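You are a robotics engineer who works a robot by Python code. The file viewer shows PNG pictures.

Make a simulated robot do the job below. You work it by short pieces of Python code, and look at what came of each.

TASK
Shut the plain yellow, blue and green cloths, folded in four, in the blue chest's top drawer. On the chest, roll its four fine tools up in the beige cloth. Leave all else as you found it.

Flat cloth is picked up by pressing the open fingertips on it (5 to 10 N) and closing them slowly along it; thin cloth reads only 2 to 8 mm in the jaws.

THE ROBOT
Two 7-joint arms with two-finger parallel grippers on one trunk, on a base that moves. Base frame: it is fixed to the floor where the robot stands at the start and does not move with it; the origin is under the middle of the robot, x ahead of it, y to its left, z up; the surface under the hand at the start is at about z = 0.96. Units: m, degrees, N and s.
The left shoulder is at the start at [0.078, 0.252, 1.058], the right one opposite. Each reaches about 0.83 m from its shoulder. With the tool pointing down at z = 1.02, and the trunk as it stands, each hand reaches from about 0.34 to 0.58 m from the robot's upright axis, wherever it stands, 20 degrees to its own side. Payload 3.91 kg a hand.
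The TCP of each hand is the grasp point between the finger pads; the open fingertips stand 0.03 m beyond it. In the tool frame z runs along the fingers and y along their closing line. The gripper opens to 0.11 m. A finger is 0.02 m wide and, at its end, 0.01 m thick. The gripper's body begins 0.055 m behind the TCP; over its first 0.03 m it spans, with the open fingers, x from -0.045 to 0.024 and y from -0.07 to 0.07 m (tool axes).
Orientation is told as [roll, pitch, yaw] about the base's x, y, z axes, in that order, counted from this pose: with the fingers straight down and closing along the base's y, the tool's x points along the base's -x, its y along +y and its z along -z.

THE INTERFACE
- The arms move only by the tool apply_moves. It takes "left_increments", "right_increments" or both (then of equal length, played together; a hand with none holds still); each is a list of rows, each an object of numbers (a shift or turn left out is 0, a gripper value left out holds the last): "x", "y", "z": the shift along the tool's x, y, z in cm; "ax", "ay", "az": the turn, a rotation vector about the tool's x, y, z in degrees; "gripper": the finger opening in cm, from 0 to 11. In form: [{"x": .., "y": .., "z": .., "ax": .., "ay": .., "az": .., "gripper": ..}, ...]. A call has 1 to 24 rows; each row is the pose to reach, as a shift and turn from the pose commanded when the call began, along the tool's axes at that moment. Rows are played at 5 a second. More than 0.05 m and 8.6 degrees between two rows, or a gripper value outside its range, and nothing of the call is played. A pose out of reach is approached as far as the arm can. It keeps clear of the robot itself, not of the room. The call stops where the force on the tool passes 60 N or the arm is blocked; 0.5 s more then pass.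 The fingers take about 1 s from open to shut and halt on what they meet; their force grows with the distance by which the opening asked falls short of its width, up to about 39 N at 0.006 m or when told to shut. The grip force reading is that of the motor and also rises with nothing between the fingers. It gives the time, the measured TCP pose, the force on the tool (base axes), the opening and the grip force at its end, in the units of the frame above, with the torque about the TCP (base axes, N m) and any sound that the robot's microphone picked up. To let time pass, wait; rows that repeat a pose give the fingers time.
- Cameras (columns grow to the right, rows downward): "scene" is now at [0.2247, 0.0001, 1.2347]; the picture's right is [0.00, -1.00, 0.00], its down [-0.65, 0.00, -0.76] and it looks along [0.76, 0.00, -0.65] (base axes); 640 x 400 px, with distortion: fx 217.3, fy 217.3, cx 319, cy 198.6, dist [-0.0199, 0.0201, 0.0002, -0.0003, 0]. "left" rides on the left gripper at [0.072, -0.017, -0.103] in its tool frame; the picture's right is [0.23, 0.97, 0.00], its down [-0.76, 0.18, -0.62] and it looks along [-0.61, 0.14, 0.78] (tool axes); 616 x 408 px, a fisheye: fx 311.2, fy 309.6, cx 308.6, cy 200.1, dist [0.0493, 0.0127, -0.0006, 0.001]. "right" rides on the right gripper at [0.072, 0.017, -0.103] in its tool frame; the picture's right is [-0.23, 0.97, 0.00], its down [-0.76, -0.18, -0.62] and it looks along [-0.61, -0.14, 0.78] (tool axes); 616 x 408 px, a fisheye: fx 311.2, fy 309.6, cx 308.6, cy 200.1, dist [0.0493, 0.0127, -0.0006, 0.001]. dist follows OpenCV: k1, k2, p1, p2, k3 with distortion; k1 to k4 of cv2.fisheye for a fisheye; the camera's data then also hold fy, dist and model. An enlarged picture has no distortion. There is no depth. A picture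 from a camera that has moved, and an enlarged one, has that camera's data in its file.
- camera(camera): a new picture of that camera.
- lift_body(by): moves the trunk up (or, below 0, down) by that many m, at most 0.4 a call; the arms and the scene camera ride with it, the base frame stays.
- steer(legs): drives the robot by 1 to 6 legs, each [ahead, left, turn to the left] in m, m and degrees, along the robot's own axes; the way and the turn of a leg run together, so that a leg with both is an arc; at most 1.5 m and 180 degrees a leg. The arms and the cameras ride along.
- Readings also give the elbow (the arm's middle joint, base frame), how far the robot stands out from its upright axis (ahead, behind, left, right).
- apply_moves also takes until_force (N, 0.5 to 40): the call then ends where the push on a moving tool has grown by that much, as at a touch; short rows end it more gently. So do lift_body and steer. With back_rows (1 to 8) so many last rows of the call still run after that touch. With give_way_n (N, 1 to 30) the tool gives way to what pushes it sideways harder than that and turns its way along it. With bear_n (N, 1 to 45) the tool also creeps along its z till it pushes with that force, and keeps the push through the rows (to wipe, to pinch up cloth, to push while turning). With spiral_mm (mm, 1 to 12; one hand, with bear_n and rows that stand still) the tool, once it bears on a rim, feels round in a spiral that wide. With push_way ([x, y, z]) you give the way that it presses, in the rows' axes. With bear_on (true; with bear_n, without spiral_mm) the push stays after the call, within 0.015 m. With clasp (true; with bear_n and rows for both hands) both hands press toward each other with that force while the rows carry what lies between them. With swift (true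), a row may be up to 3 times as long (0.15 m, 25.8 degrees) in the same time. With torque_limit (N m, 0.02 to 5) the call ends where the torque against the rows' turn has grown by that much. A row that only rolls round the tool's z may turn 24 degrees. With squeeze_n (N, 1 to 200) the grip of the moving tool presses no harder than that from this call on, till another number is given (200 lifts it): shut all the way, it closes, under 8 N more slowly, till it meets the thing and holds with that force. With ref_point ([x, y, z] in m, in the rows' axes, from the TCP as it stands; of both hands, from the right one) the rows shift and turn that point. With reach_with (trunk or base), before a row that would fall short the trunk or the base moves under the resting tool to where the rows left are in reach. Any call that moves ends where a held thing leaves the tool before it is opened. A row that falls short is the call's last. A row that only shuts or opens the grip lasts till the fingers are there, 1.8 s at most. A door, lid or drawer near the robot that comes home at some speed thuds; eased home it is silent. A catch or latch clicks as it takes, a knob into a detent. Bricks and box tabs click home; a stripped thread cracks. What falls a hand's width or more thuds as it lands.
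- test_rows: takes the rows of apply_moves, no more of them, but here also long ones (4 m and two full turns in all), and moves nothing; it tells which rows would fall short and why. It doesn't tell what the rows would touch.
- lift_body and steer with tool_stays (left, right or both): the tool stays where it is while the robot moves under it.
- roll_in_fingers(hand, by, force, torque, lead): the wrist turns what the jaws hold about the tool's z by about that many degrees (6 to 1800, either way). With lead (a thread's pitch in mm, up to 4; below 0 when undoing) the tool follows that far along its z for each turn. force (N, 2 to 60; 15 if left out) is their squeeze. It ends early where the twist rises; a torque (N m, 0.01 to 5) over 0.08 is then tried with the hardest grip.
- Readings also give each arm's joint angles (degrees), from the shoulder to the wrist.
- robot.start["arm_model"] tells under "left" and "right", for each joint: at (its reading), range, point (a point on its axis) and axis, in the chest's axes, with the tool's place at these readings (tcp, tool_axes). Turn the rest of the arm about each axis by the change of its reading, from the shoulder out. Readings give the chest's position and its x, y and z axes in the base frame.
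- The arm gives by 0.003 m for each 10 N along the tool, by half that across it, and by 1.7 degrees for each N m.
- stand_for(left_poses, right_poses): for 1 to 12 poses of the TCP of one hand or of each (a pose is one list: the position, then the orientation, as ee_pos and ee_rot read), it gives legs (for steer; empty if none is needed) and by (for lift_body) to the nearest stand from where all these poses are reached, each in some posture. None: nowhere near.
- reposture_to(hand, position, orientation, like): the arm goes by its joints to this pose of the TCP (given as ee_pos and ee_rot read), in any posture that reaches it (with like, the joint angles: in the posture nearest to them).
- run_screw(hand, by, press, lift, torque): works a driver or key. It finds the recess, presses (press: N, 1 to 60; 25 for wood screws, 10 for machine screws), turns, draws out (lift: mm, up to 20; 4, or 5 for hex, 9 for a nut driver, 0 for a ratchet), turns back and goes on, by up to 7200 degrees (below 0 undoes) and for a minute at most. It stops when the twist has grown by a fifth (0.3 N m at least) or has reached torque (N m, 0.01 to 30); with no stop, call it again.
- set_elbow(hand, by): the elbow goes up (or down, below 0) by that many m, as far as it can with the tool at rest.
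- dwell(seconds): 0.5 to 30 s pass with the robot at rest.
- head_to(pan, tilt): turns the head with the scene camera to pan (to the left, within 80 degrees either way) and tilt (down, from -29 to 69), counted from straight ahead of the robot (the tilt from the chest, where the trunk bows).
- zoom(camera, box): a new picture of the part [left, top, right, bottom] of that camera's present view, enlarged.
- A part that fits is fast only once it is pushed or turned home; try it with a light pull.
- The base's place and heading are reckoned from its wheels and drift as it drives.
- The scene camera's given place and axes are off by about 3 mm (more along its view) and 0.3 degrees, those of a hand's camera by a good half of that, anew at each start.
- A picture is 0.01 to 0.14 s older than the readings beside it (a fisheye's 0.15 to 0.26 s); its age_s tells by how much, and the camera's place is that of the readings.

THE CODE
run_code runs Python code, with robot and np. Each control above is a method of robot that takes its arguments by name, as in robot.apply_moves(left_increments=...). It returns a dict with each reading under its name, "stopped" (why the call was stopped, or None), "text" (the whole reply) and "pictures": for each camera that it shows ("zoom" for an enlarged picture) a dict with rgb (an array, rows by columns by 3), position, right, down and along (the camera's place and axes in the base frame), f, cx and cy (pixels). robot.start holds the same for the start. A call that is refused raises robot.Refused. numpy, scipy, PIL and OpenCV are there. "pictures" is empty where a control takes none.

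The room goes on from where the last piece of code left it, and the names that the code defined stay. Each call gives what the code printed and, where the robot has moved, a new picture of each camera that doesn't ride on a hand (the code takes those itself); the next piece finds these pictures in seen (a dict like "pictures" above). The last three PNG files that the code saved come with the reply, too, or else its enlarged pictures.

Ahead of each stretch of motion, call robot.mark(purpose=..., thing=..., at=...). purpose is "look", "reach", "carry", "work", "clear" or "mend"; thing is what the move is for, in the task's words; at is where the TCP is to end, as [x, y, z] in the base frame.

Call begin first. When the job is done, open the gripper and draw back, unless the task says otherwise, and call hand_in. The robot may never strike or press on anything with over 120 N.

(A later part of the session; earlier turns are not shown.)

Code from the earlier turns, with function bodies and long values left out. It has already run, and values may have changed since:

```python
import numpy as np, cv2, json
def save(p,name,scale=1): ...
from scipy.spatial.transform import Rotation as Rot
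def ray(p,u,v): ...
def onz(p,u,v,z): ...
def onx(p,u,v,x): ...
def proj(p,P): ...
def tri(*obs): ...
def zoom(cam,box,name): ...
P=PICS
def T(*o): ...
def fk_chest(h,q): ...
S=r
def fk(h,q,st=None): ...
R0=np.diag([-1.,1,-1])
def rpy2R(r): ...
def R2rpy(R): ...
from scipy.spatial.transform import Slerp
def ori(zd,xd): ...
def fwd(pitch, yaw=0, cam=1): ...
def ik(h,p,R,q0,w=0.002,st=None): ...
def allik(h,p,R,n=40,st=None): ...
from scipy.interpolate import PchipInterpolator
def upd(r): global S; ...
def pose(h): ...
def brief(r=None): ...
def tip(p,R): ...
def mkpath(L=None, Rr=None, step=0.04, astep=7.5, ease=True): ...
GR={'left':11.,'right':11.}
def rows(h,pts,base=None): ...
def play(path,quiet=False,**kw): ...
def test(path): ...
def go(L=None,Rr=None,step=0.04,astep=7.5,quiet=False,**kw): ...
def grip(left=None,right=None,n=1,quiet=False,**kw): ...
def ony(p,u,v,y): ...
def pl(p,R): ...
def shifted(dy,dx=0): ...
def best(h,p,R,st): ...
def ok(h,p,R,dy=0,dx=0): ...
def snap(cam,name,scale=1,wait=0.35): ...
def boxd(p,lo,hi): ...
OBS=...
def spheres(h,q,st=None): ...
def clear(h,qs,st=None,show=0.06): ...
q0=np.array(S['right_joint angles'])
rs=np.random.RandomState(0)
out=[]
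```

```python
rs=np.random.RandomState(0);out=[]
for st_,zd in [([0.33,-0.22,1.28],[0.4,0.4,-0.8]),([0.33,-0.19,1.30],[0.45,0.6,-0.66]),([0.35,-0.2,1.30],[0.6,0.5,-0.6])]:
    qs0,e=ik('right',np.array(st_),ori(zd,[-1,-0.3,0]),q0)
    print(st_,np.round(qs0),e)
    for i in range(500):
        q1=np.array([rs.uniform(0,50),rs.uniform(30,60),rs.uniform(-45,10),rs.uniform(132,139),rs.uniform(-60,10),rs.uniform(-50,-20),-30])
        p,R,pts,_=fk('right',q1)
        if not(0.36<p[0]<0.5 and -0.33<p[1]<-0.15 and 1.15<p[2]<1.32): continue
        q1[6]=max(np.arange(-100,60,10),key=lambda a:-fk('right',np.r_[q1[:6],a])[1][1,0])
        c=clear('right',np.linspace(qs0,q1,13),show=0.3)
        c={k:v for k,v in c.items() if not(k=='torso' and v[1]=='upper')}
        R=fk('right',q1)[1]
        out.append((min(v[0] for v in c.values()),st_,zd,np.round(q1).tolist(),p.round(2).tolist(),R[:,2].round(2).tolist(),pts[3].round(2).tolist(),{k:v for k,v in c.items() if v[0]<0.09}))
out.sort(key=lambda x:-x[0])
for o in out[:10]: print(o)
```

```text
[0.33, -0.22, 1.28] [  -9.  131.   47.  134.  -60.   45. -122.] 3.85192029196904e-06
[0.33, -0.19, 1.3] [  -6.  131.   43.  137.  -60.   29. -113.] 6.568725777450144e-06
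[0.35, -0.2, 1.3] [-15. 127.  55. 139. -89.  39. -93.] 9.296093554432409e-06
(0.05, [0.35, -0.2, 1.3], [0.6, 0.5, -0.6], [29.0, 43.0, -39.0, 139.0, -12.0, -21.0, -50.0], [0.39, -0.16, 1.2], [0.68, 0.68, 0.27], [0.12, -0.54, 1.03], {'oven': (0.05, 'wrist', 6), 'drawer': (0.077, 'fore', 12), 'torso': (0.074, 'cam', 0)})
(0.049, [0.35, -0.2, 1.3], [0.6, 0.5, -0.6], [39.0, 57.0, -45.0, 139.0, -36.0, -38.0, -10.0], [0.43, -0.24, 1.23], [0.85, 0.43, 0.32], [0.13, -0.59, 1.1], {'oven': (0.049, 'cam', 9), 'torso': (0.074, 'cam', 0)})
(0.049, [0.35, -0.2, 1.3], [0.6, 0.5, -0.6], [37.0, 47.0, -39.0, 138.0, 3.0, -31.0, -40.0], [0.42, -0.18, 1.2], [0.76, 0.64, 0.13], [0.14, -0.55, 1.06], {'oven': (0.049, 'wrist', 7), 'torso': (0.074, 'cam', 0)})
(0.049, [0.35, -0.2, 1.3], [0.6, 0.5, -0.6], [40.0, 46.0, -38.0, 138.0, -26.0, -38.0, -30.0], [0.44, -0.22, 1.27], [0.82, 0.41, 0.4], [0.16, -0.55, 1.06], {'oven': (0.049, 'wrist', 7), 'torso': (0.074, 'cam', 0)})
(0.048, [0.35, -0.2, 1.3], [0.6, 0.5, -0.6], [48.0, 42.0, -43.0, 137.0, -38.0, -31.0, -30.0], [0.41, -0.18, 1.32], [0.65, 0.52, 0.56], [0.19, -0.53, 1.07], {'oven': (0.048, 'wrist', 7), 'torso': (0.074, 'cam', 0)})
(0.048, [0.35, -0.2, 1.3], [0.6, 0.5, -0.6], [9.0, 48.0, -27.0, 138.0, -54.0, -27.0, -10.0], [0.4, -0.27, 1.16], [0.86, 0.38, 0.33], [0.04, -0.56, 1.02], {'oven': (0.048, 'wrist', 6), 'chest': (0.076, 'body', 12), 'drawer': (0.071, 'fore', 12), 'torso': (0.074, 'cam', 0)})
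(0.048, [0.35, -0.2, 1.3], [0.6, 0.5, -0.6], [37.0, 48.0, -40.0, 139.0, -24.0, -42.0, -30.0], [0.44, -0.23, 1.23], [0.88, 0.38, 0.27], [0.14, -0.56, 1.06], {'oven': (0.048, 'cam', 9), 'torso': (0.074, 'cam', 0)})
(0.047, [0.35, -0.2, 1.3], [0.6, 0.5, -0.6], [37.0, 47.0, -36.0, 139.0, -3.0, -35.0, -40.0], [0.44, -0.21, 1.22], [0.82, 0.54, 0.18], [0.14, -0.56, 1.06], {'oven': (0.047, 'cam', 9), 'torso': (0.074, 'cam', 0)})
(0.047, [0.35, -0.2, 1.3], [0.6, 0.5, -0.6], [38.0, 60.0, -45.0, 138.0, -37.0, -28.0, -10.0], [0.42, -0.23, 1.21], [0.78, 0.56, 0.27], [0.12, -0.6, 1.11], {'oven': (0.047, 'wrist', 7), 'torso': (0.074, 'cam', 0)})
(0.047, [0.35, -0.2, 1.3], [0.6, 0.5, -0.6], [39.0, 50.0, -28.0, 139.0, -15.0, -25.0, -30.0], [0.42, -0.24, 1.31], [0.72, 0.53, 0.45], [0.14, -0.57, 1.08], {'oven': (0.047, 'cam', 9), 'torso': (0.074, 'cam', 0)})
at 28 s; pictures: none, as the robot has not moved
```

```python
def both(pl_,pr_):
    # join two separately planned paths, stretching the shorter one
    N=max(len(pl_['left']),len(pr_['right']));o={}
    for h,pts in (('left',pl_['left']),('right',pr_['right'])):
        if len(pts)==N: o[h]=pts;continue
        p,R=pose(h);pts=[(p,R,GR[h])]+list(pts);s=np.arange(len(pts));t=np.linspace(0,s[-1],N+1)[1:]
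        o[h]=list(zip(PchipInterpolator(s,np.array([x[0] for x in pts]))(t),Slerp(s,Rot.from_matrix(np.array([x[1] for x in pts])))(t).as_matrix(),np.interp(t,s,[x[2] for x in pts])))
    return o
pl_=mkpath(L=[([0.085,0.26,1.01],fwd(10,-30,1),5),([0.27,0.24,1.10],fwd(20,-30,1),5),([0.45,0.02,1.18],fwd(25,-25,1),5)])
pr_=mkpath(Rr=[([0.35,-0.2,1.30],ori([0.6,0.5,-0.6],[-1,-0.3,0]),5)])
pa=both(pl_,pr_);r=test(pa)
if 'every row' in r['text']:
    robot.mark(purpose='reach',thing='the yellow cloth',at=[0.575,-0.36,1.22])
    play(pa)
    q1=np.array([39,57,-45,137,-36,-38,-10.])
    c=clear('right',np.linspace(np.array(S['right_joint angles']),q1,21),show=0.1);print(c)
```

```text
18 rows: every row is in reach
t 31.7 stopped: None base [0.0012, -0.0698, -0.0] chest [-0.0134, -0.071, 1.2594] out [0.49, 0.28, 0.53, 0.56]
  L [0.4512 0.0186 1.1781] tip [0.4758 0.007  1.1908] z [ 0.82 -0.39  0.42] x [0.43 0.9  0.  ] w 0.0499 gf 0.0 F [1.2, -3.9, 1.1]
     q [62.7, 44.1, -82.7, 126.7, -59.7, -58.8, 15.4] elb [0.2209, 0.3911, 1.1092]
  R [ 0.3494 -0.1996  1.2999] tip [ 0.3675 -0.1843  1.2815] z [ 0.6   0.51 -0.61] x [-0.75  0.12 -0.65] w 0.0502 gf 0.0 F [-0.3, -1.3, -1.7]
     q [-2.6, 134.0, 39.6, 139.3, -83.9, 26.9, -94.9] elb [0.0742, -0.5488, 1.493]
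  ! left joints allow a turn about the tool's z of: [220.0, -290.0]
  ! right joints allow a turn about the tool's z of: [280.0, -80.0]
{'oven': (0.04, 'cam', 15), 'torso': (0.073, 'cam', 0), 'head': (0.092, 'cam', 0)}
at 32 s; pictures: scene
```

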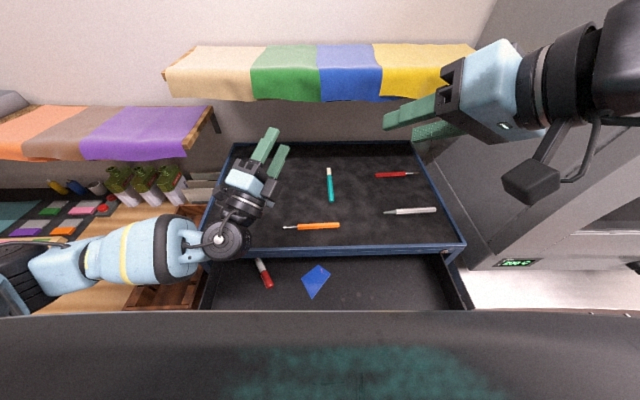

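```python
qc=np.array(S['right_joint angles'])
cands=[np.array(x,float) for x in ([39,57,-45,137,-36,-38,-10],[39,52,-45,138,-36,-30,-15],[40,50,-44,138,-30,-28,-20],[42,52,-48,138,-25,-28,-20],[40,54,-46,138,-40,-26,-10])]
for q1 in cands:
    p,R,pts,_=fk('right',q1);print(p,R[:,2],R[:,0].round(2),pts[3].round(2),clear('right',np.linspace(qc,q1,21),show=0.07))
q1=max(cands,key=lambda q:clear('right',np.linspace(qc,q,21),show=0.2)['oven'][0])
p,R,pts,_=fk('right',q1)
r=upd(robot.reposture_to(hand='right',position=p.tolist(),orientation=R2rpy(R).tolist(),like=q1.tolist()));brief()
snap('right','r9',2);snap('left','l9',2);snap('scene','s11',2,wait=0)
```

```text
[ 0.445  -0.2529  1.2152] [0.8644 0.4064 0.2961] [ 0.38 -0.91  0.15] [ 0.13 -0.59  1.1 ] {'oven': (0.04, 'cam', 15)}
[ 0.4208 -0.2046  1.2271] [0.7616 0.5492 0.3442] [ 0.51 -0.84  0.21] [ 0.14 -0.57  1.08] {'oven': (0.048, 'wrist', 11)}
[ 0.4185 -0.1922  1.2358] [0.7354 0.5845 0.3428] [ 0.55 -0.81  0.21] [ 0.15 -0.56  1.07] {'oven': (0.048, 'wrist', 11)}
[ 0.4165 -0.1842  1.2134] [0.736  0.6261 0.2577] [ 0.6  -0.78  0.17] [ 0.15 -0.57  1.08] {'oven': (0.048, 'wrist', 11)}
[ 0.4122 -0.2001  1.2298] [0.7137 0.6034 0.3558] [ 0.56 -0.8   0.24] [ 0.14 -0.58  1.09] {'oven': (0.048, 'wrist', 12)}
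Traceback (most recent call last):
  File "code28", line 8, in <module>
    r=upd(robot.reposture_to(hand='right',position=p.tolist(),orientation=R2rpy(R).tolist(),like=q1.tolist()));brief()
          ~~~~~~~~~~~~~~~~~~^^^^^^^^^^^^^^^^^^^^^^^^^^^^^^^^^^^^^^^^^^^^^^^^^^^^^^^^^^^^^^^^^^^^^^^^^^^^^^^^^
Refused: it found no way there; nothing moved
at 32 s; pictures: scene
```

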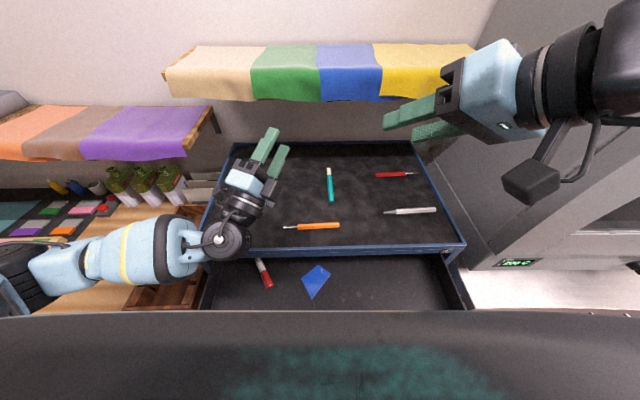

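```python
def dev(h,qa,qb):
    tc=np.array([fk(h,q)[0] for q in np.linspace(qa,qb,21)]);a,b=tc[0],tc[-1];d=b-a
    t=np.clip((tc-a)@d/(d@d),0,1)
    return round(float(np.linalg.norm(tc-a-t[:,None]*d,axis=1).max()),3),round(float(min(a[2],b[2])-tc[:,2].min()),3)
for q in cands: print(dev('right',qc,q))
print(np.array([fk('right',q)[0] for q in np.linspace(qc,q1,9)]))
for q in [[39,57,-45,134,-36,-38,-10],[45,55,-52,132,-45,-35,-5],[40,54,-46,135,-40,-26,-10]]:
    q=np.array(q,float);p,R,pts,_=fk('right',q);print(p,dev('right',qc,q),clear('right',np.linspace(qc,q,21),show=0.07))
```

```text
(0.111, 0.0)
(0.111, 0.0)
(0.113, 0.0)
(0.114, 0.0)
(0.109, 0.0)
[[ 0.3496 -0.2     1.2999]
 [ 0.3587 -0.2364  1.31  ]
 [ 0.3666 -0.2664  1.3161]
 [ 0.3751 -0.2898  1.3166]
 [ 0.3856 -0.3048  1.31  ]
 [ 0.3981 -0.3076  1.2957]
 [ 0.4109 -0.2936  1.2749]
 [ 0.4204 -0.2594  1.2507]
 [ 0.4208 -0.2046  1.2271]]
[ 0.4624 -0.266   1.2034] (0.118, 0.0) {'oven': (0.03, 'cam', 15)}
[ 0.4591 -0.2328  1.2126] (0.129, 0.0) {'oven': (0.029, 'wrist', 12)}
[ 0.4319 -0.2106  1.2176] (0.117, 0.0) {'oven': (0.038, 'wrist', 12)}
at 32 s; pictures: none, as the robot has not moved
```

```python
def repost(h,q):
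    p,R,pts,_=fk(h,np.array(q,float))
    try:
        r=upd(robot.reposture_to(hand=h,position=p.tolist(),orientation=R2rpy(R).tolist(),like=[float(x) for x in q]));return True
    except robot.Refused as e:
        print('refused',q,e);return False
done=False
for q in [[40,54,-46,135,-40,-26,-10],[39,57,-45,134,-36,-38,-10],[25,60,-25,135,-50,-20,-25],[10,70,-8,136,-60,-20,-35]]:
    c=clear('right',np.linspace(qc,np.array(q,float),21),show=0.07);print(q,c)
    if min(v[0] for v in c.values())>=0.03 and repost('right',q): done=True;break
brief()
```

```text
[40, 54, -46, 135, -40, -26, -10] {'oven': (0.038, 'wrist', 12)}
refused [40, 54, -46, 135, -40, -26, -10] it found no way there; nothing moved
[39, 57, -45, 134, -36, -38, -10] {'oven': (0.03, 'cam', 15)}
refused [39, 57, -45, 134, -36, -38, -10] it found no way there; nothing moved
[25, 60, -25, 135, -50, -20, -25] {'oven': (0.036, 'wrist', 14)}
refused [25, 60, -25, 135, -50, -20, -25] it found no way there; nothing moved
[10, 70, -8, 136, -60, -20, -35] {'oven': (0.027, 'cam', 20)}
t 31.7 stopped: None base [0.0012, -0.0698, -0.0] chest [-0.0134, -0.071, 1.2594] out [0.49, 0.28, 0.53, 0.56]
  L [0.4512 0.0186 1.1781] tip [0.4758 0.007  1.1908] z [ 0.82 -0.39  0.42] x [0.43 0.9  0.  ] w 0.0499 gf 0.0 F [1.2, -3.9, 1.1]
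     q [62.7, 44.1, -82.7, 126.7, -59.7, -58.8, 15.4] elb [0.2209, 0.3911, 1.1092]
  R [ 0.3494 -0.1996  1.2999] tip [ 0.3675 -0.1843  1.2815] z [ 0.6   0.51 -0.61] x [-0.75  0.12 -0.65] w 0.0502 gf 0.0 F [-0.3, -1.3, -1.7]
     q [-2.6, 134.0, 39.6, 139.3, -83.9, 26.9, -94.9] elb [0.0742, -0.5488, 1.493]
  ! left joints allow a turn about the tool's z of: [220.0, -290.0]
  ! right joints allow a turn about the tool's z of: [280.0, -80.0]
at 32 s; pictures: scene
```

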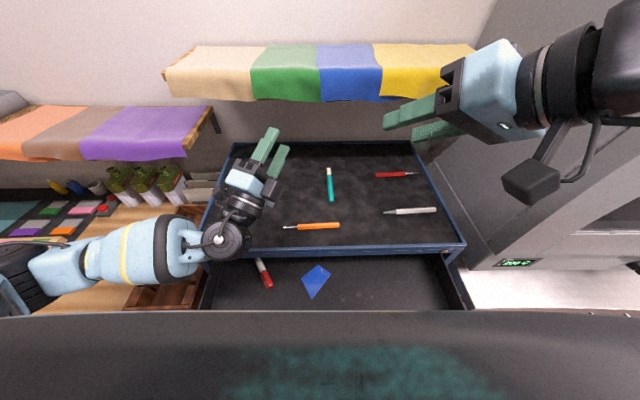

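```python
q1=np.array([40,54,-46,135,-40,-26,-10.])
pts=[fk('right',q)[:2]+(5,) for q in np.linspace(qc,q1,25)[1:]]
print(robot.test_rows(right_increments=rows('right',pts))['text'])
for wp in [[([0.42,-0.22,1.25],fwd(0,35,-1),5),([0.50,-0.33,1.19],fwd(35,0,-1),5)],
           [([0.40,-0.22,1.2],ori([0.7,0.6,-0.3],[0,0,-1]),5),([0.45,-0.25,1.15],fwd(10,30,-1),5),([0.50,-0.33,1.19],fwd(35,0,-1),5)],
           [([0.42,-0.3,1.25],ori([0.7,0.6,-0.2],[0,0,-1]),5),([0.45,-0.3,1.2],fwd(20,40,-1),5),([0.50,-0.33,1.19],fwd(35,0,-1),5)],
           [([0.45,-0.2,1.3],ori([0.8,0.6,0],[0,0,-1]),5),([0.48,-0.25,1.25],ori([0.8,0.3,0.4],[0,0,-1]),5),([0.50,-0.33,1.19],fwd(35,0,-1),5)]]:
    test(mkpath(Rr=wp))
```

```text
right hand would fall short: row 20, 21, 22, 23, 24 (row 20: joint 4 at its end (1 is at the shoulder); short by 0.005 m and 115.0 degrees; another posture of the arm reaches the last pose; with reach_with the robot looks for a place from which the rows are in reach)
25 rows: right hand would fall short: row 5, 6, 7, 8, 9, 10, 11, 12, 13, 14, 15, 16, 17, 18, 19, 20, 21, 22, 23, 24 (row 5: joint 4 at its end (1 is at the shoulder); short by 0.003 m and 6.0 degrees; another posture of the arm reaches the last pose; with reach_with the robot looks for a place from which the rows are in reach)
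24 rows: right hand would fall short: row 3, 4, 5, 6, 7, 8, 9, 10, 11, 12, 13, 14, 15, 16, 17, 18, 19, 20, 21, 22, 23, 24 (row 3: joint 4 at its end (1 is at the shoulder); short by 0.012 m and 4.0 degrees; another posture of the arm reaches the last pose; with reach_with the robot looks for a place from which the rows are in reach)
26 rows: right hand would fall short: row 9, 10, 11, 12, 13, 14, 15, 16, 17, 18, 19, 20, 21, 22, 23, 24 (row 9: joint 1, 5 at its end (1 is at the shoulder); short by 0.006 m and 7.0 degrees; another posture of the arm reaches the last pose; with reach_with the robot looks for a place from which the rows are in reach)
26 rows: right hand would fall short: row 7, 8, 9, 10, 11, 12, 13, 14, 15, 16, 17, 18, 19, 20, 21, 22, 23, 24 (row 7: joint 1, 5 at its end (1 is at the shoulder); short by 0.012 m and 8.0 degrees; another posture of the arm reaches the last pose; with reach_with the robot looks for a place from which the rows are in reach)
at 32 s; pictures: scene
```

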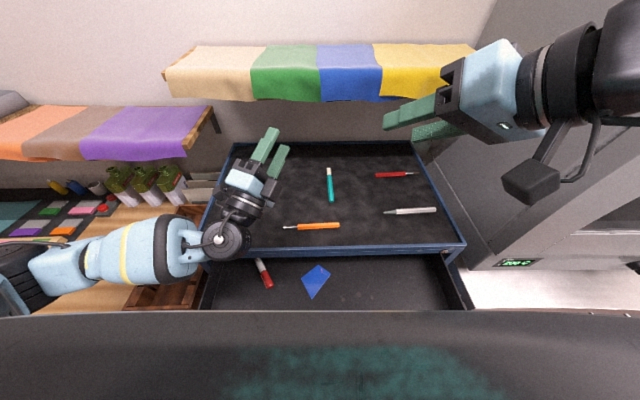

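```python
def mc(h,qa,qb,n=11,skip=0):
    c=clear(h,np.linspace(qa,qb,n)[skip:],show=0.5)
    c={k:v for k,v in c.items() if not(k=='torso' and v[1]=='upper')}
    return min(v[0] for v in c.values()),{k:v for k,v in c.items() if v[0]<0.09}
rs=np.random.RandomState(0);out=[]
q1=np.array([48,48,-55,133,-40,-40,-10.])
print(fk('right',q1)[0],fk('right',q1)[2][3],mc('right',q1,q1,2))
for i in range(400):
    qm=np.array([rs.uniform(-10,70),rs.uniform(45,95),rs.uniform(-70,30),rs.uniform(130,138),rs.uniform(-80,0),rs.uniform(-30,-10),rs.uniform(-70,-20)])
    a=mc('right',qc,qm,9);
    if a[0]<0.05: continue
    b=mc('right',qm,q1,9)
    d1,d2=dev('right',qc,qm),dev('right',qm,q1)
    if max(d1[0],d2[0])>0.17 or max(d1[1],d2[1])>0.03: continue
    out.append((min(a[0],b[0]),np.round(qm).tolist(),fk('right',qm)[0].round(2).tolist(),a[1],b[1]))
out.sort(key=lambda x:-x[0])
for o in out[:10]: print(o)
```

```text
[ 0.4533 -0.194   1.2215] [ 0.1745 -0.5539  1.0832] (0.067, {'oven': (0.067, 'fore', 1)})
(0.043, [62.0, 63.0, -26.0, 137.0, -16.0, -16.0, -65.0], [0.37, -0.27, 1.47], {'oven': (0.051, 'fore', 8), 'torso': (0.073, 'cam', 0)}, {'oven': (0.043, 'fore', 3)})
(0.042, [66.0, 58.0, -23.0, 136.0, -15.0, -15.0, -56.0], [0.34, -0.27, 1.51], {'oven': (0.051, 'fore', 8), 'torso': (0.073, 'cam', 0)}, {'oven': (0.042, 'fore', 3)})
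(0.041, [67.0, 64.0, -1.0, 138.0, -20.0, -17.0, -66.0], [0.22, -0.35, 1.62], {'oven': (0.087, 'body', 7), 'torso': (0.071, 'cam', 1)}, {'oven': (0.041, 'fore', 4)})
(0.038, [54.0, 83.0, -18.0, 138.0, -68.0, -12.0, -64.0], [0.34, -0.31, 1.47], {'oven': (0.064, 'body', 8), 'torso': (0.073, 'cam', 0)}, {'oven': (0.038, 'fore', 3)})
(0.034, [51.0, 79.0, 1.0, 136.0, -57.0, -19.0, -43.0], [0.27, -0.36, 1.58], {'oven': (0.053, 'body', 8), 'torso': (0.073, 'cam', 0)}, {'oven': (0.034, 'body', 1)})
(0.033, [67.0, 60.0, 1.0, 133.0, -48.0, -25.0, -53.0], [0.21, -0.41, 1.64], {'oven': (0.067, 'body', 8), 'torso': (0.073, 'cam', 0)}, {'oven': (0.033, 'fore', 4)})
(0.032, [69.0, 56.0, -4.0, 132.0, -78.0, -15.0, -54.0], [0.21, -0.36, 1.63], {'oven': (0.064, 'fore', 8), 'torso': (0.073, 'cam', 0)}, {'oven': (0.032, 'fore', 3)})
(0.03, [67.0, 86.0, -9.0, 134.0, -79.0, -18.0, -21.0], [0.23, -0.35, 1.6], {'oven': (0.084, 'body', 8), 'torso': (0.073, 'cam', 0)}, {'oven': (0.03, 'fore', 4)})
(0.03, [55.0, 75.0, 26.0, 136.0, -71.0, -19.0, -34.0], [0.08, -0.4, 1.65], {'torso': (0.072, 'cam', 1), 'head': (0.088, 'cam', 1)}, {'oven': (0.03, 'cam', 4)})
(0.029, [67.0, 57.0, 25.0, 138.0, -16.0, -17.0, -26.0], [0.08, -0.45, 1.65], {'torso': (0.071, 'cam', 1), 'head': (0.084, 'cam', 1)}, {'oven': (0.029, 'cam', 3)})
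at 32 s; pictures: none, as the robot has not moved
```

```python
rs=np.random.RandomState(3);out=[]
for i in range(900):
    q=np.array([rs.uniform(0,80),rs.uniform(25,72),rs.uniform(-85,10),rs.uniform(126,139),rs.uniform(-70,30),rs.uniform(-55,-15),rs.uniform(-70,0)])
    p,R,pts,_=fk('right',q)
    if not(0.3<p[0]<0.5 and -0.33<p[1]<-0.1 and 1.1<p[2]<1.42): continue
    a=mc('right',qc,q,13)
    d=dev('right',qc,q)
    if a[0]>0.04 and d[0]<0.17: out.append((a[0],np.round(q).tolist(),p.round(2).tolist()))
out.sort(key=lambda x:-x[0]);print(len(out))
for o in out[:14]:
    print(o)
    if repost('right',o[1]): break
brief()
```

```text
32
(0.05, [43.0, 29.0, -39.0, 138.0, 9.0, -36.0, -38.0], [0.4, -0.11, 1.28])
refused [43.0, 29.0, -39.0, 138.0, 9.0, -36.0, -38.0] it found no way there; nothing moved
(0.05, [40.0, 58.0, -62.0, 139.0, -25.0, -16.0, -11.0], [0.35, -0.15, 1.11])
refused [40.0, 58.0, -62.0, 139.0, -25.0, -16.0, -11.0] it found no way there; nothing moved
(0.05, [62.0, 58.0, -76.0, 139.0, -67.0, -50.0, -35.0], [0.39, -0.2, 1.25])
refused [62.0, 58.0, -76.0, 139.0, -67.0, -50.0, -35.0] it found no way there; nothing moved
(0.048, [30.0, 53.0, -50.0, 138.0, -9.0, -19.0, -27.0], [0.37, -0.15, 1.11])
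t 36.0 stopped: None base [0.0012, -0.0698, -0.0] chest [-0.0139, -0.0712, 1.26] out [0.49, 0.28, 0.53, 0.59]
  L [0.4511 0.0188 1.1779] tip [0.4757 0.0072 1.1905] z [ 0.82 -0.39  0.42] x [ 0.43  0.9  -0.  ] w 0.0499 gf 0.1 F [1.4, -3.8, 1.2]
     q [62.5, 44.2, -82.8, 126.6, -59.9, -58.7, 15.7] elb [0.2201, 0.391, 1.1101]
  R [ 0.3682 -0.1568  1.1081] tip [ 0.3873 -0.1337  1.1088] z [0.64 0.77 0.02] x [ 0.77 -0.63 -0.08] w 0.0502 gf 0.1 F [-1.0, -1.4, -2.9]
     q [49.8, 59.0, -72.8, 137.9, -36.6, -24.5, 6.8] elb [0.144, -0.594, 1.1178]
at 36 s; pictures: scene
```

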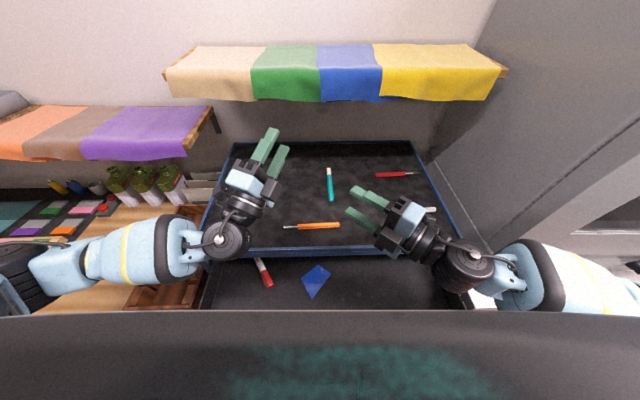

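```python
snap('scene','s11',2)
save(P['r5'],'r5',2)
zoom('scene',[440,120,640,290],'z6')
```

```text
at 36 s; pictures: s11.png, r5.png, z6.png
```

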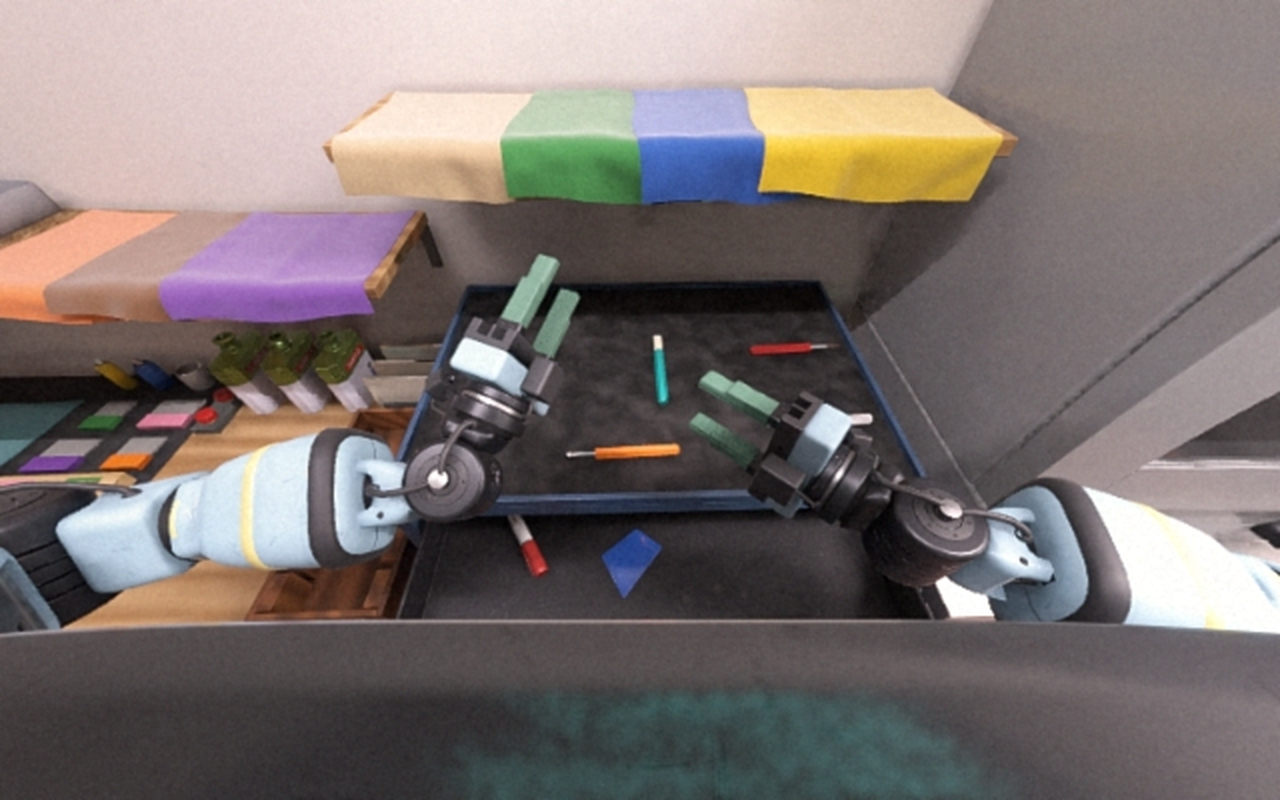

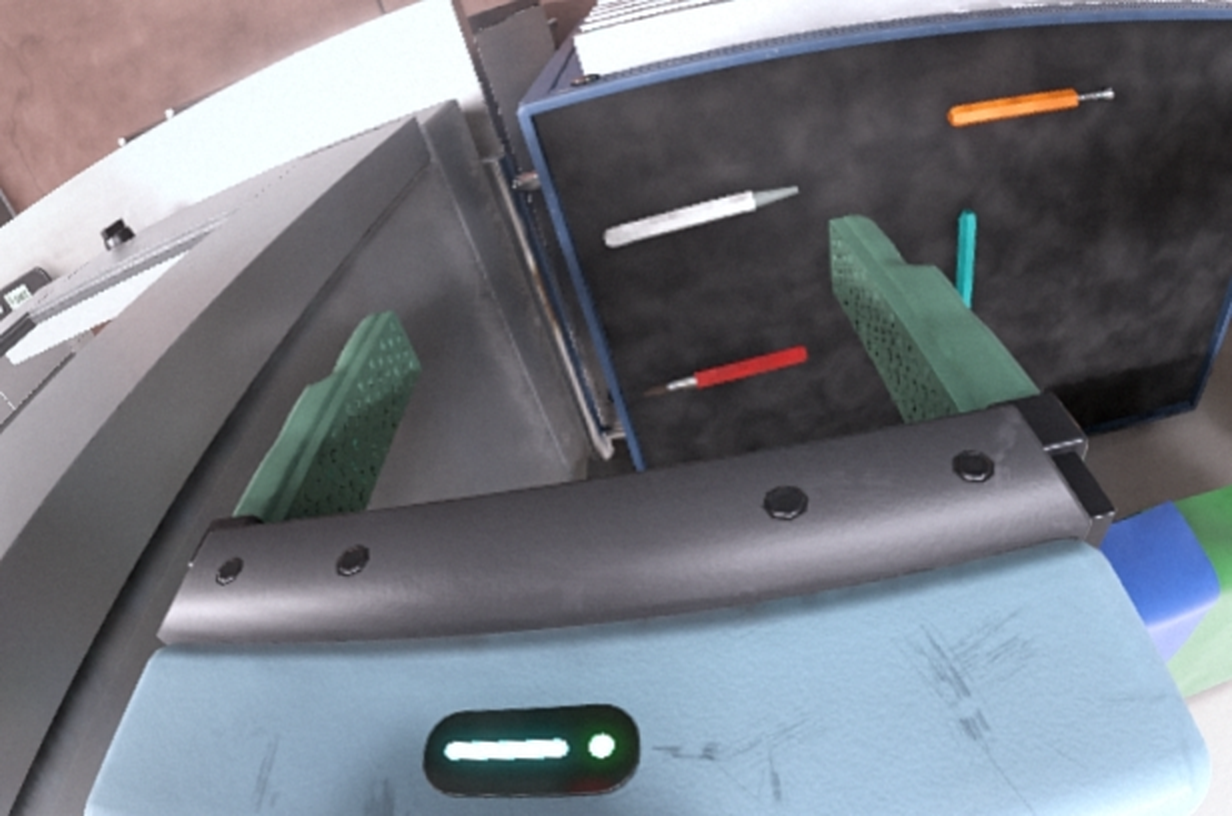

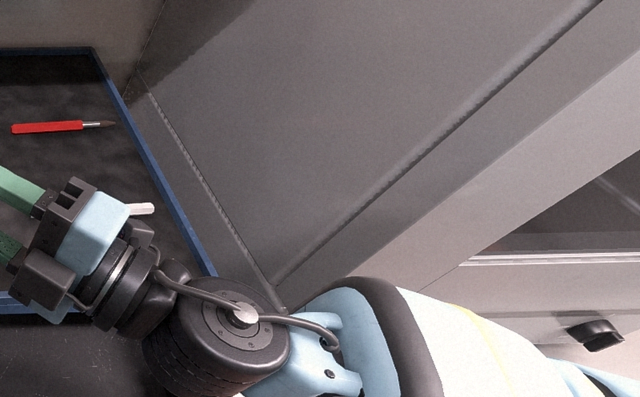

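```python
def vline(obs):
    A=[];b=[]
    for n,u,v,s in obs:
        o,d=ray(P[n],(u+.5)/s-.5,(v+.5)/s-.5);nn=np.array([-d[1],d[0]]);nn/=np.linalg.norm(nn);A.append(nn);b.append(nn@o[:2])
    A=np.array(A);b=np.array(b);x=np.linalg.lstsq(A,b,rcond=None)[0];return x,(A@x-b).round(4)
print('oven corner',vline([('s11',1280,290,2),('s11',1100,432,2),('r5',0,565,2),('r5',200,305,2),('r3',0,450,2),('s4',686,200,2)]))
print('oven seam',vline([('s11',1280,232,2),('s11',1100,382,2),('r5',100,660,2),('r5',300,325,2),('r3',0,610,2),('s4',668,200,2)]))
def mask(p,col):
    hsv=cv2.cvtColor(cv2.GaussianBlur(p['rgb'],(3,3),0),cv2.COLOR_RGB2HSV);H,Sx,V=[hsv[...,i].astype(int) for i in range(3)]
    return {'yellow':(H>17)&(H<33)&(Sx>110)&(V>70),'blue':(H>102)&(H<122)&(Sx>110)&(V>60),'green':(H>45)&(H<75)&(Sx>80)&(V>50),'beige':(H>8)&(H<22)&(Sx>40)&(Sx<140)&(V>120)}[col]
def lower_edge(p,col,us,v0,v1):
    m=mask(p,col);o=[]
    for u in us:
        vs=np.where(m[v0:v1,u])[0]
        if len(vs): o.append((u,v0+vs.max()+0.5))
    return o
z=zoom('scene',[330,35,510,115],'z5')
e1=lower_edge(P['s1'],'yellow',range(444,588),205,255)
for u,v in lower_edge(z,'yellow',range(180,550,25),150,320):
    bs=min((sum(tri((z,u,v),(P['s1'],a,b))[1]),a,b) for a,b in e1);X,e=tri((z,u,v),(P['s1'],bs[1],bs[2]));print(u,X,e,onx(z,u,v,0.595))
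```

```text
oven corner (array([ 0.3304, -0.4666]), array([ 0.0003,  0.0074,  0.0009,  0.0032, -0.0046, -0.0072]))
oven seam (array([ 0.3658, -0.4795]), array([-0.0002,  0.003 ,  0.0015,  0.0033, -0.0025, -0.0051]))
180 [ 0.5793 -0.2053  1.2372] [0.0002, 0.0002] [ 0.595  -0.2098  1.2305]
205 [ 0.5779 -0.2204  1.2376] [0.0, 0.0] [ 0.595  -0.2257  1.2305]
230 [ 0.5794 -0.2362  1.2372] [0.0002, 0.0002] [ 0.595  -0.2416  1.2305]
255 [ 0.5787 -0.2518  1.2357] [0.0002, 0.0002] [ 0.595  -0.258   1.2287]
280 [ 0.5772 -0.2678  1.2333] [0.0004, 0.0004] [ 0.595  -0.2747  1.2262]
305 [ 0.5765 -0.2835  1.2315] [0.0, 0.0] [ 0.595  -0.2916  1.2236]
330 [ 0.5898 -0.3059  1.224 ] [0.0, 0.0] [ 0.595  -0.3083  1.2217]
355 [ 0.59   -0.3225  1.2222] [0.0002, 0.0002] [ 0.595  -0.3252  1.2198]
380 [ 0.5909 -0.3396  1.2204] [0.0001, 0.0001] [ 0.595  -0.3419  1.2185]
405 [ 0.5881 -0.3542  1.2214] [0.0001, 0.0001] [ 0.595  -0.3581  1.2185]
430 [ 0.5839 -0.3673  1.224 ] [0.0, 0.0] [ 0.595  -0.374   1.2192]
455 [ 0.5929 -0.3878  1.2221] [0.0001, 0.0001] [ 0.595  -0.3892  1.2211]
480 [ 0.5954 -0.4059  1.2203] [0.0, 0.0] [ 0.595  -0.4056  1.2205]
505 [ 0.5912 -0.4195  1.2215] [0.0, 0.0] [ 0.595  -0.4221  1.2199]
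530 [ 0.5971 -0.4398  1.2189] [0.0001, 0.0001] [ 0.595  -0.4383  1.2199]
at 36 s; pictures: z5.png
```

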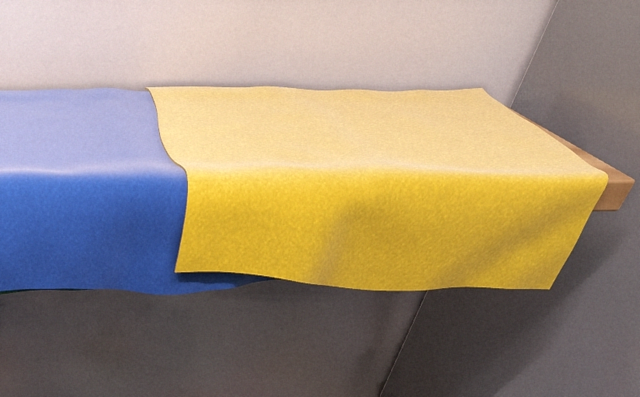

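```python
print('base corner',T(('r5',456,100,2),('r3',388,122,2),('s10',937,541,2),('s5',987,540,2)))
print('door corner',T(('r5',416,119,2),('r3',336,146,2),('s10',987,508,2),('s5',1047,510,2)))
print('seam bottom',T(('r5',429,160,2),('r3',355,186,2),('s10',975,482,2)))
print('seam back',T(('r5',575,478,2),('s10',865,315,2),('s5',906,320,2)))
print('top back',T(('s1',1015,128,2),('s2',1030,35,2)))
for y in [-0.48,-0.49,-0.5,-0.51]:
    print(y,[ony(P[n],u/2,v/2,y).round(3).tolist() for n,u,v in [('s11',1280,290),('s11',1100,432),('r5',0,565),('r5',200,305),('r3',0,450)]], ony(P['s11'],990/2,5/2,y).round(3), ony(P['s1'],1015/2,128/2,y).round(3),ony(P['s1'],1195/2,2/2,y).round(3))
```

```text
base corner (array([ 0.3664, -0.5246,  0.8124]), [0.0044, 0.0047, 0.0059, 0.0038])
door corner (array([ 0.3564, -0.5245,  0.9307]), [0.0047, 0.0055, 0.0074, 0.0029])
seam bottom (array([ 0.39  , -0.5227,  0.9372]), [0.0056, 0.002, 0.0076])
seam back (array([ 0.7599, -0.5074,  0.9277]), [0.0022, 0.0072, 0.0051])
top back (array([ 0.8042, -0.4956,  1.6537]), [0.0003, 0.0003])
-0.48 [[0.338, -0.48, 1.27], [0.329, -0.48, 1.132], [0.335, -0.48, 1.363], [0.332, -0.48, 1.275], [0.339, -0.48, 1.313]] [ 0.775 -0.48   1.365] [ 0.785 -0.48   1.641] [ 0.625 -0.48   1.639]
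-0.49 [[0.344, -0.49, 1.266], [0.335, -0.49, 1.124], [0.338, -0.49, 1.36], [0.335, -0.49, 1.265], [0.342, -0.49, 1.308]] [ 0.792 -0.49   1.363] [ 0.796 -0.49   1.648] [ 0.633 -0.49   1.646]
-0.5 [[0.35, -0.5, 1.262], [0.341, -0.5, 1.117], [0.342, -0.5, 1.356], [0.339, -0.5, 1.254], [0.344, -0.5, 1.303]] [ 0.809 -0.5    1.361] [ 0.808 -0.5    1.655] [ 0.641 -0.5    1.653]
-0.51 [[0.356, -0.51, 1.258], [0.346, -0.51, 1.109], [0.346, -0.51, 1.353], [0.342, -0.51, 1.244], [0.347, -0.51, 1.299]] [ 0.826 -0.51   1.359] [ 0.82  -0.51   1.663] [ 0.65 -0.51  1.66]
at 36 s; pictures: none, as the robot has not moved
```

```python
OBS['oven']=([0.345,-1.2,0.75],[0.9,-0.505,1.66])
def spheres(h,q,st=None):
    p,R,pts,_=fk(h,q,st);sh,el,wr=pts[1],pts[3],pts[5];o=[]
    for t in np.linspace(0.4,1,4): o.append(('upper',sh+(el-sh)*t,0.055))
    a=pts[4]-wr;a/=np.linalg.norm(a)
    for d,r in [(0.07,0.05),(0.1,0.06),(0.13,0.06),(0.17,0.052),(0.21,0.042),(0.26,0.045)]: o.append(('fore',wr+a*d,r))
    o.append(('wrist',wr,0.048));o.append(('flange',p-0.125*R[:,2],0.04))
    for y in (-0.045,0,0.045): o.append(('body',p+R@[-0.01,y,-0.08],0.036))
    o.append(('cam',p+R@[0.075,0.017*(1 if h=='right' else -1),-0.11],0.025))
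    o.append(('fing',p+R@[0,0,0.015],0.015))
    return o
def cl(h,q,show=0.07,st=None):
    return {k:v[:2] for k,v in clear(h,[q],st,show).items() if not(k=='torso' and v[1]=='upper')}
for nm,p,R in [('mid',[0.57,-0.36,1.225],fwd(35,-20,-1)),('mid',[0.57,-0.36,1.225],fwd(35,-30,-1)),('cor',[0.56,-0.42,1.19],fwd(30,-25,-1)),('cor',[0.56,-0.42,1.19],fwd(30,-35,-1))]:
    print(nm)
    for like in [[30,15,0,105,-20,-30,-30],[35,30,-25,105,-50,-40,-10],[45,42,-48,105,-60,-55,5],[60,50,-72,105,-60,-70,20]]:
        q,e=ik('right',np.array(p),R,np.array(like,float));print('  ',np.round(q),fk('right',q)[2][3].round(2),cl('right',q))
```

```text
mid
   [ 33.  17. -18. 104. -81. -37.  -8.] [ 0.17 -0.41  0.98] {'shelf': (0.015, 'fing'), 'flaps': (-0.015, 'fing'), 'chest': (0.023, 'fore'), 'drawer': (-0.012, 'upper')}
   [ 37.  27. -29. 104. -76. -49.  -4.] [ 0.18 -0.46  1.01] {'oven': (0.066, 'fore'), 'shelf': (0.015, 'fing'), 'flaps': (-0.015, 'fing'), 'chest': (0.033, 'fore'), 'drawer': (0.031, 'upper')}
   [ 48.  38. -47. 104. -68. -63.   1.] [ 0.2  -0.51  1.06] {'oven': (0.033, 'fore'), 'shelf': (0.015, 'fing'), 'flaps': (-0.015, 'fing'), 'chest': (0.055, 'fore')}
   [ 64.  45. -70. 104. -60. -77.   9.] [ 0.22 -0.54  1.12] {'oven': (0.01, 'fore'), 'shelf': (0.015, 'fing'), 'flaps': (-0.015, 'fing')}
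mid
   [ 36.  15. -22. 101. -85. -48. -12.] [ 0.18 -0.4   0.98] {'shelf': (0.015, 'fing'), 'flaps': (-0.015, 'fing'), 'chest': (0.022, 'fore'), 'drawer': (-0.006, 'upper')}
   [ 40.  23. -30. 101. -79. -57. -10.] [ 0.19 -0.44  1.  ] {'shelf': (0.015, 'fing'), 'flaps': (-0.015, 'fing'), 'chest': (0.03, 'fore'), 'drawer': (0.019, 'upper')}
   [ 49.  33. -47. 101. -70. -71.  -6.] [ 0.21 -0.49  1.05] {'oven': (0.045, 'fore'), 'shelf': (0.015, 'fing'), 'flaps': (-0.015, 'fing'), 'chest': (0.051, 'fore')}
   [ 64.  41. -69. 101. -60. -85.   1.] [ 0.24 -0.52  1.12] {'oven': (0.014, 'fore'), 'shelf': (0.015, 'fing'), 'flaps': (-0.015, 'fing')}
cor
   [ 27.  18. -10. 105. -78. -36. -11.] [ 0.14 -0.42  0.97] {'oven': (0.029, 'cam'), 'shelf': (0.052, 'fing'), 'flaps': (0.004, 'fing'), 'chest': (0.017, 'fore'), 'drawer': (-0.023, 'upper')}
   [ 31.  31. -24. 105. -72. -50.  -5.] [ 0.15 -0.48  1.  ] {'oven': (0.029, 'cam'), 'shelf': (0.052, 'fing'), 'flaps': (0.004, 'fing'), 'chest': (0.027, 'fore'), 'drawer': (0.043, 'fore')}
   [ 43.  44. -44. 105. -64. -66.   3.] [ 0.17 -0.54  1.06] {'oven': (0.014, 'fore'), 'shelf': (0.052, 'fing'), 'flaps': (0.004, 'fing'), 'chest': (0.049, 'fore')}
   [ 60.  52. -69. 105. -56. -79.  11.] [ 0.19 -0.57  1.13] {'oven': (-0.002, 'fore'), 'shelf': (0.052, 'fing'), 'flaps': (0.004, 'fing')}
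cor
   [ 30.  17. -15. 102. -82. -48. -13.] [ 0.16 -0.41  0.97] {'oven': (0.048, 'cam'), 'shelf': (0.052, 'fing'), 'flaps': (0.005, 'fing'), 'chest': (0.011, 'fore'), 'drawer': (-0.017, 'upper')}
   [ 34.  26. -25. 102. -75. -58. -10.] [ 0.16 -0.46  1.  ] {'oven': (0.048, 'cam'), 'shelf': (0.052, 'fing'), 'flaps': (0.005, 'fing'), 'chest': (0.019, 'fore'), 'drawer': (0.024, 'upper')}
   [ 44.  38. -44. 102. -66. -73.  -4.] [ 0.18 -0.51  1.05] {'oven': (0.027, 'fore'), 'shelf': (0.052, 'fing'), 'flaps': (0.005, 'fing'), 'chest': (0.04, 'fore')}
   [ 60.  47. -68. 102. -56. -87.   3.] [ 0.21 -0.55  1.12] {'oven': (0.003, 'fore'), 'shelf': (0.052, 'fing'), 'flaps': (0.005, 'fing'), 'chest': (0.067, 'fore')}
at 36 s; pictures: none, as the robot has not moved
```

```python
robot.mark(purpose='reach',thing='the yellow cloth',at=[0.57,-0.352,1.23])
r=upd(robot.set_elbow(hand='right',by=-0.07));print(S['right_elbow'],S['right_joint angles'],cl('right',S['right_joint angles']))
Rg=fwd(38,-22,-1);tg=tip([0.590,-0.36,1.248],Rg)
pa=mkpath(Rr=[([0.45,-0.25,1.15],fwd(18,15,-1),5),(tg-0.065*Rg[:,2],Rg,5)])
r=test(pa)
if 'every row' in r['text']:
    play(pa);print(cl('right',S['right_joint angles']))
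    snap('right','r10',2);snap('left','l10',2);snap('scene','s12',2,wait=0)
```

```text
[0.0989, -0.569, 1.0521] [26.9, 51.3, -46.7, 137.8, -3.4, -18.7, -34.0] {'chest': (0.065, 'body')}
12 rows: every row is in reach
ENDED EARLY stopped in row 10 (right hand): the arm was blocked (forearm on something outside); the commanded pose is now the measured one 0.07062927339865
t 40.2 stopped: stopped in row 10 (right hand): the arm was blocked (forearm on something outside); the commanded pose is now the measured one base [0.0012, -0.0698, -0.0] chest [-0.0138, -0.071, 1.2601] out [0.52, 0.28, 0.53, 0.42]
  L [0.4511 0.019  1.1779] tip [0.4757 0.0074 1.1905] z [ 0.82 -0.39  0.42] x [ 0.43  0.9  -0.  ] w 0.0499 gf 0.1 F [1.2, -3.8, 1.2]
     q [62.5, 44.2, -82.8, 126.6, -59.9, -58.7, 15.7] elb [0.22, 0.391, 1.11]
  R [ 0.4775 -0.2809  1.1666] tip [ 0.5047 -0.2796  1.1792] z [0.91 0.04 0.42] x [ 0.03 -1.    0.03] w 0.0502 gf 0.1 F [0.2, -0.8, -3.3]
     q [13.3, 18.4, -18.6, 125.6, -56.2, -25.7, -26.5] elb [0.0651, -0.4189, 0.9429]
  ! right joints allow a turn about the tool's z of: [150.0, -180.0]
  ! the right forearm leant on something, up to 36 N
  ! stops so far: 1
  ! stopped in row 10 (right hand): the arm was blocked (forearm on something outside); the commanded pose is now the measured one
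{'drawer': (-0.031, 'fore')}
at 40 s; pictures: scene, r10.png, l10.png, s12.png
```

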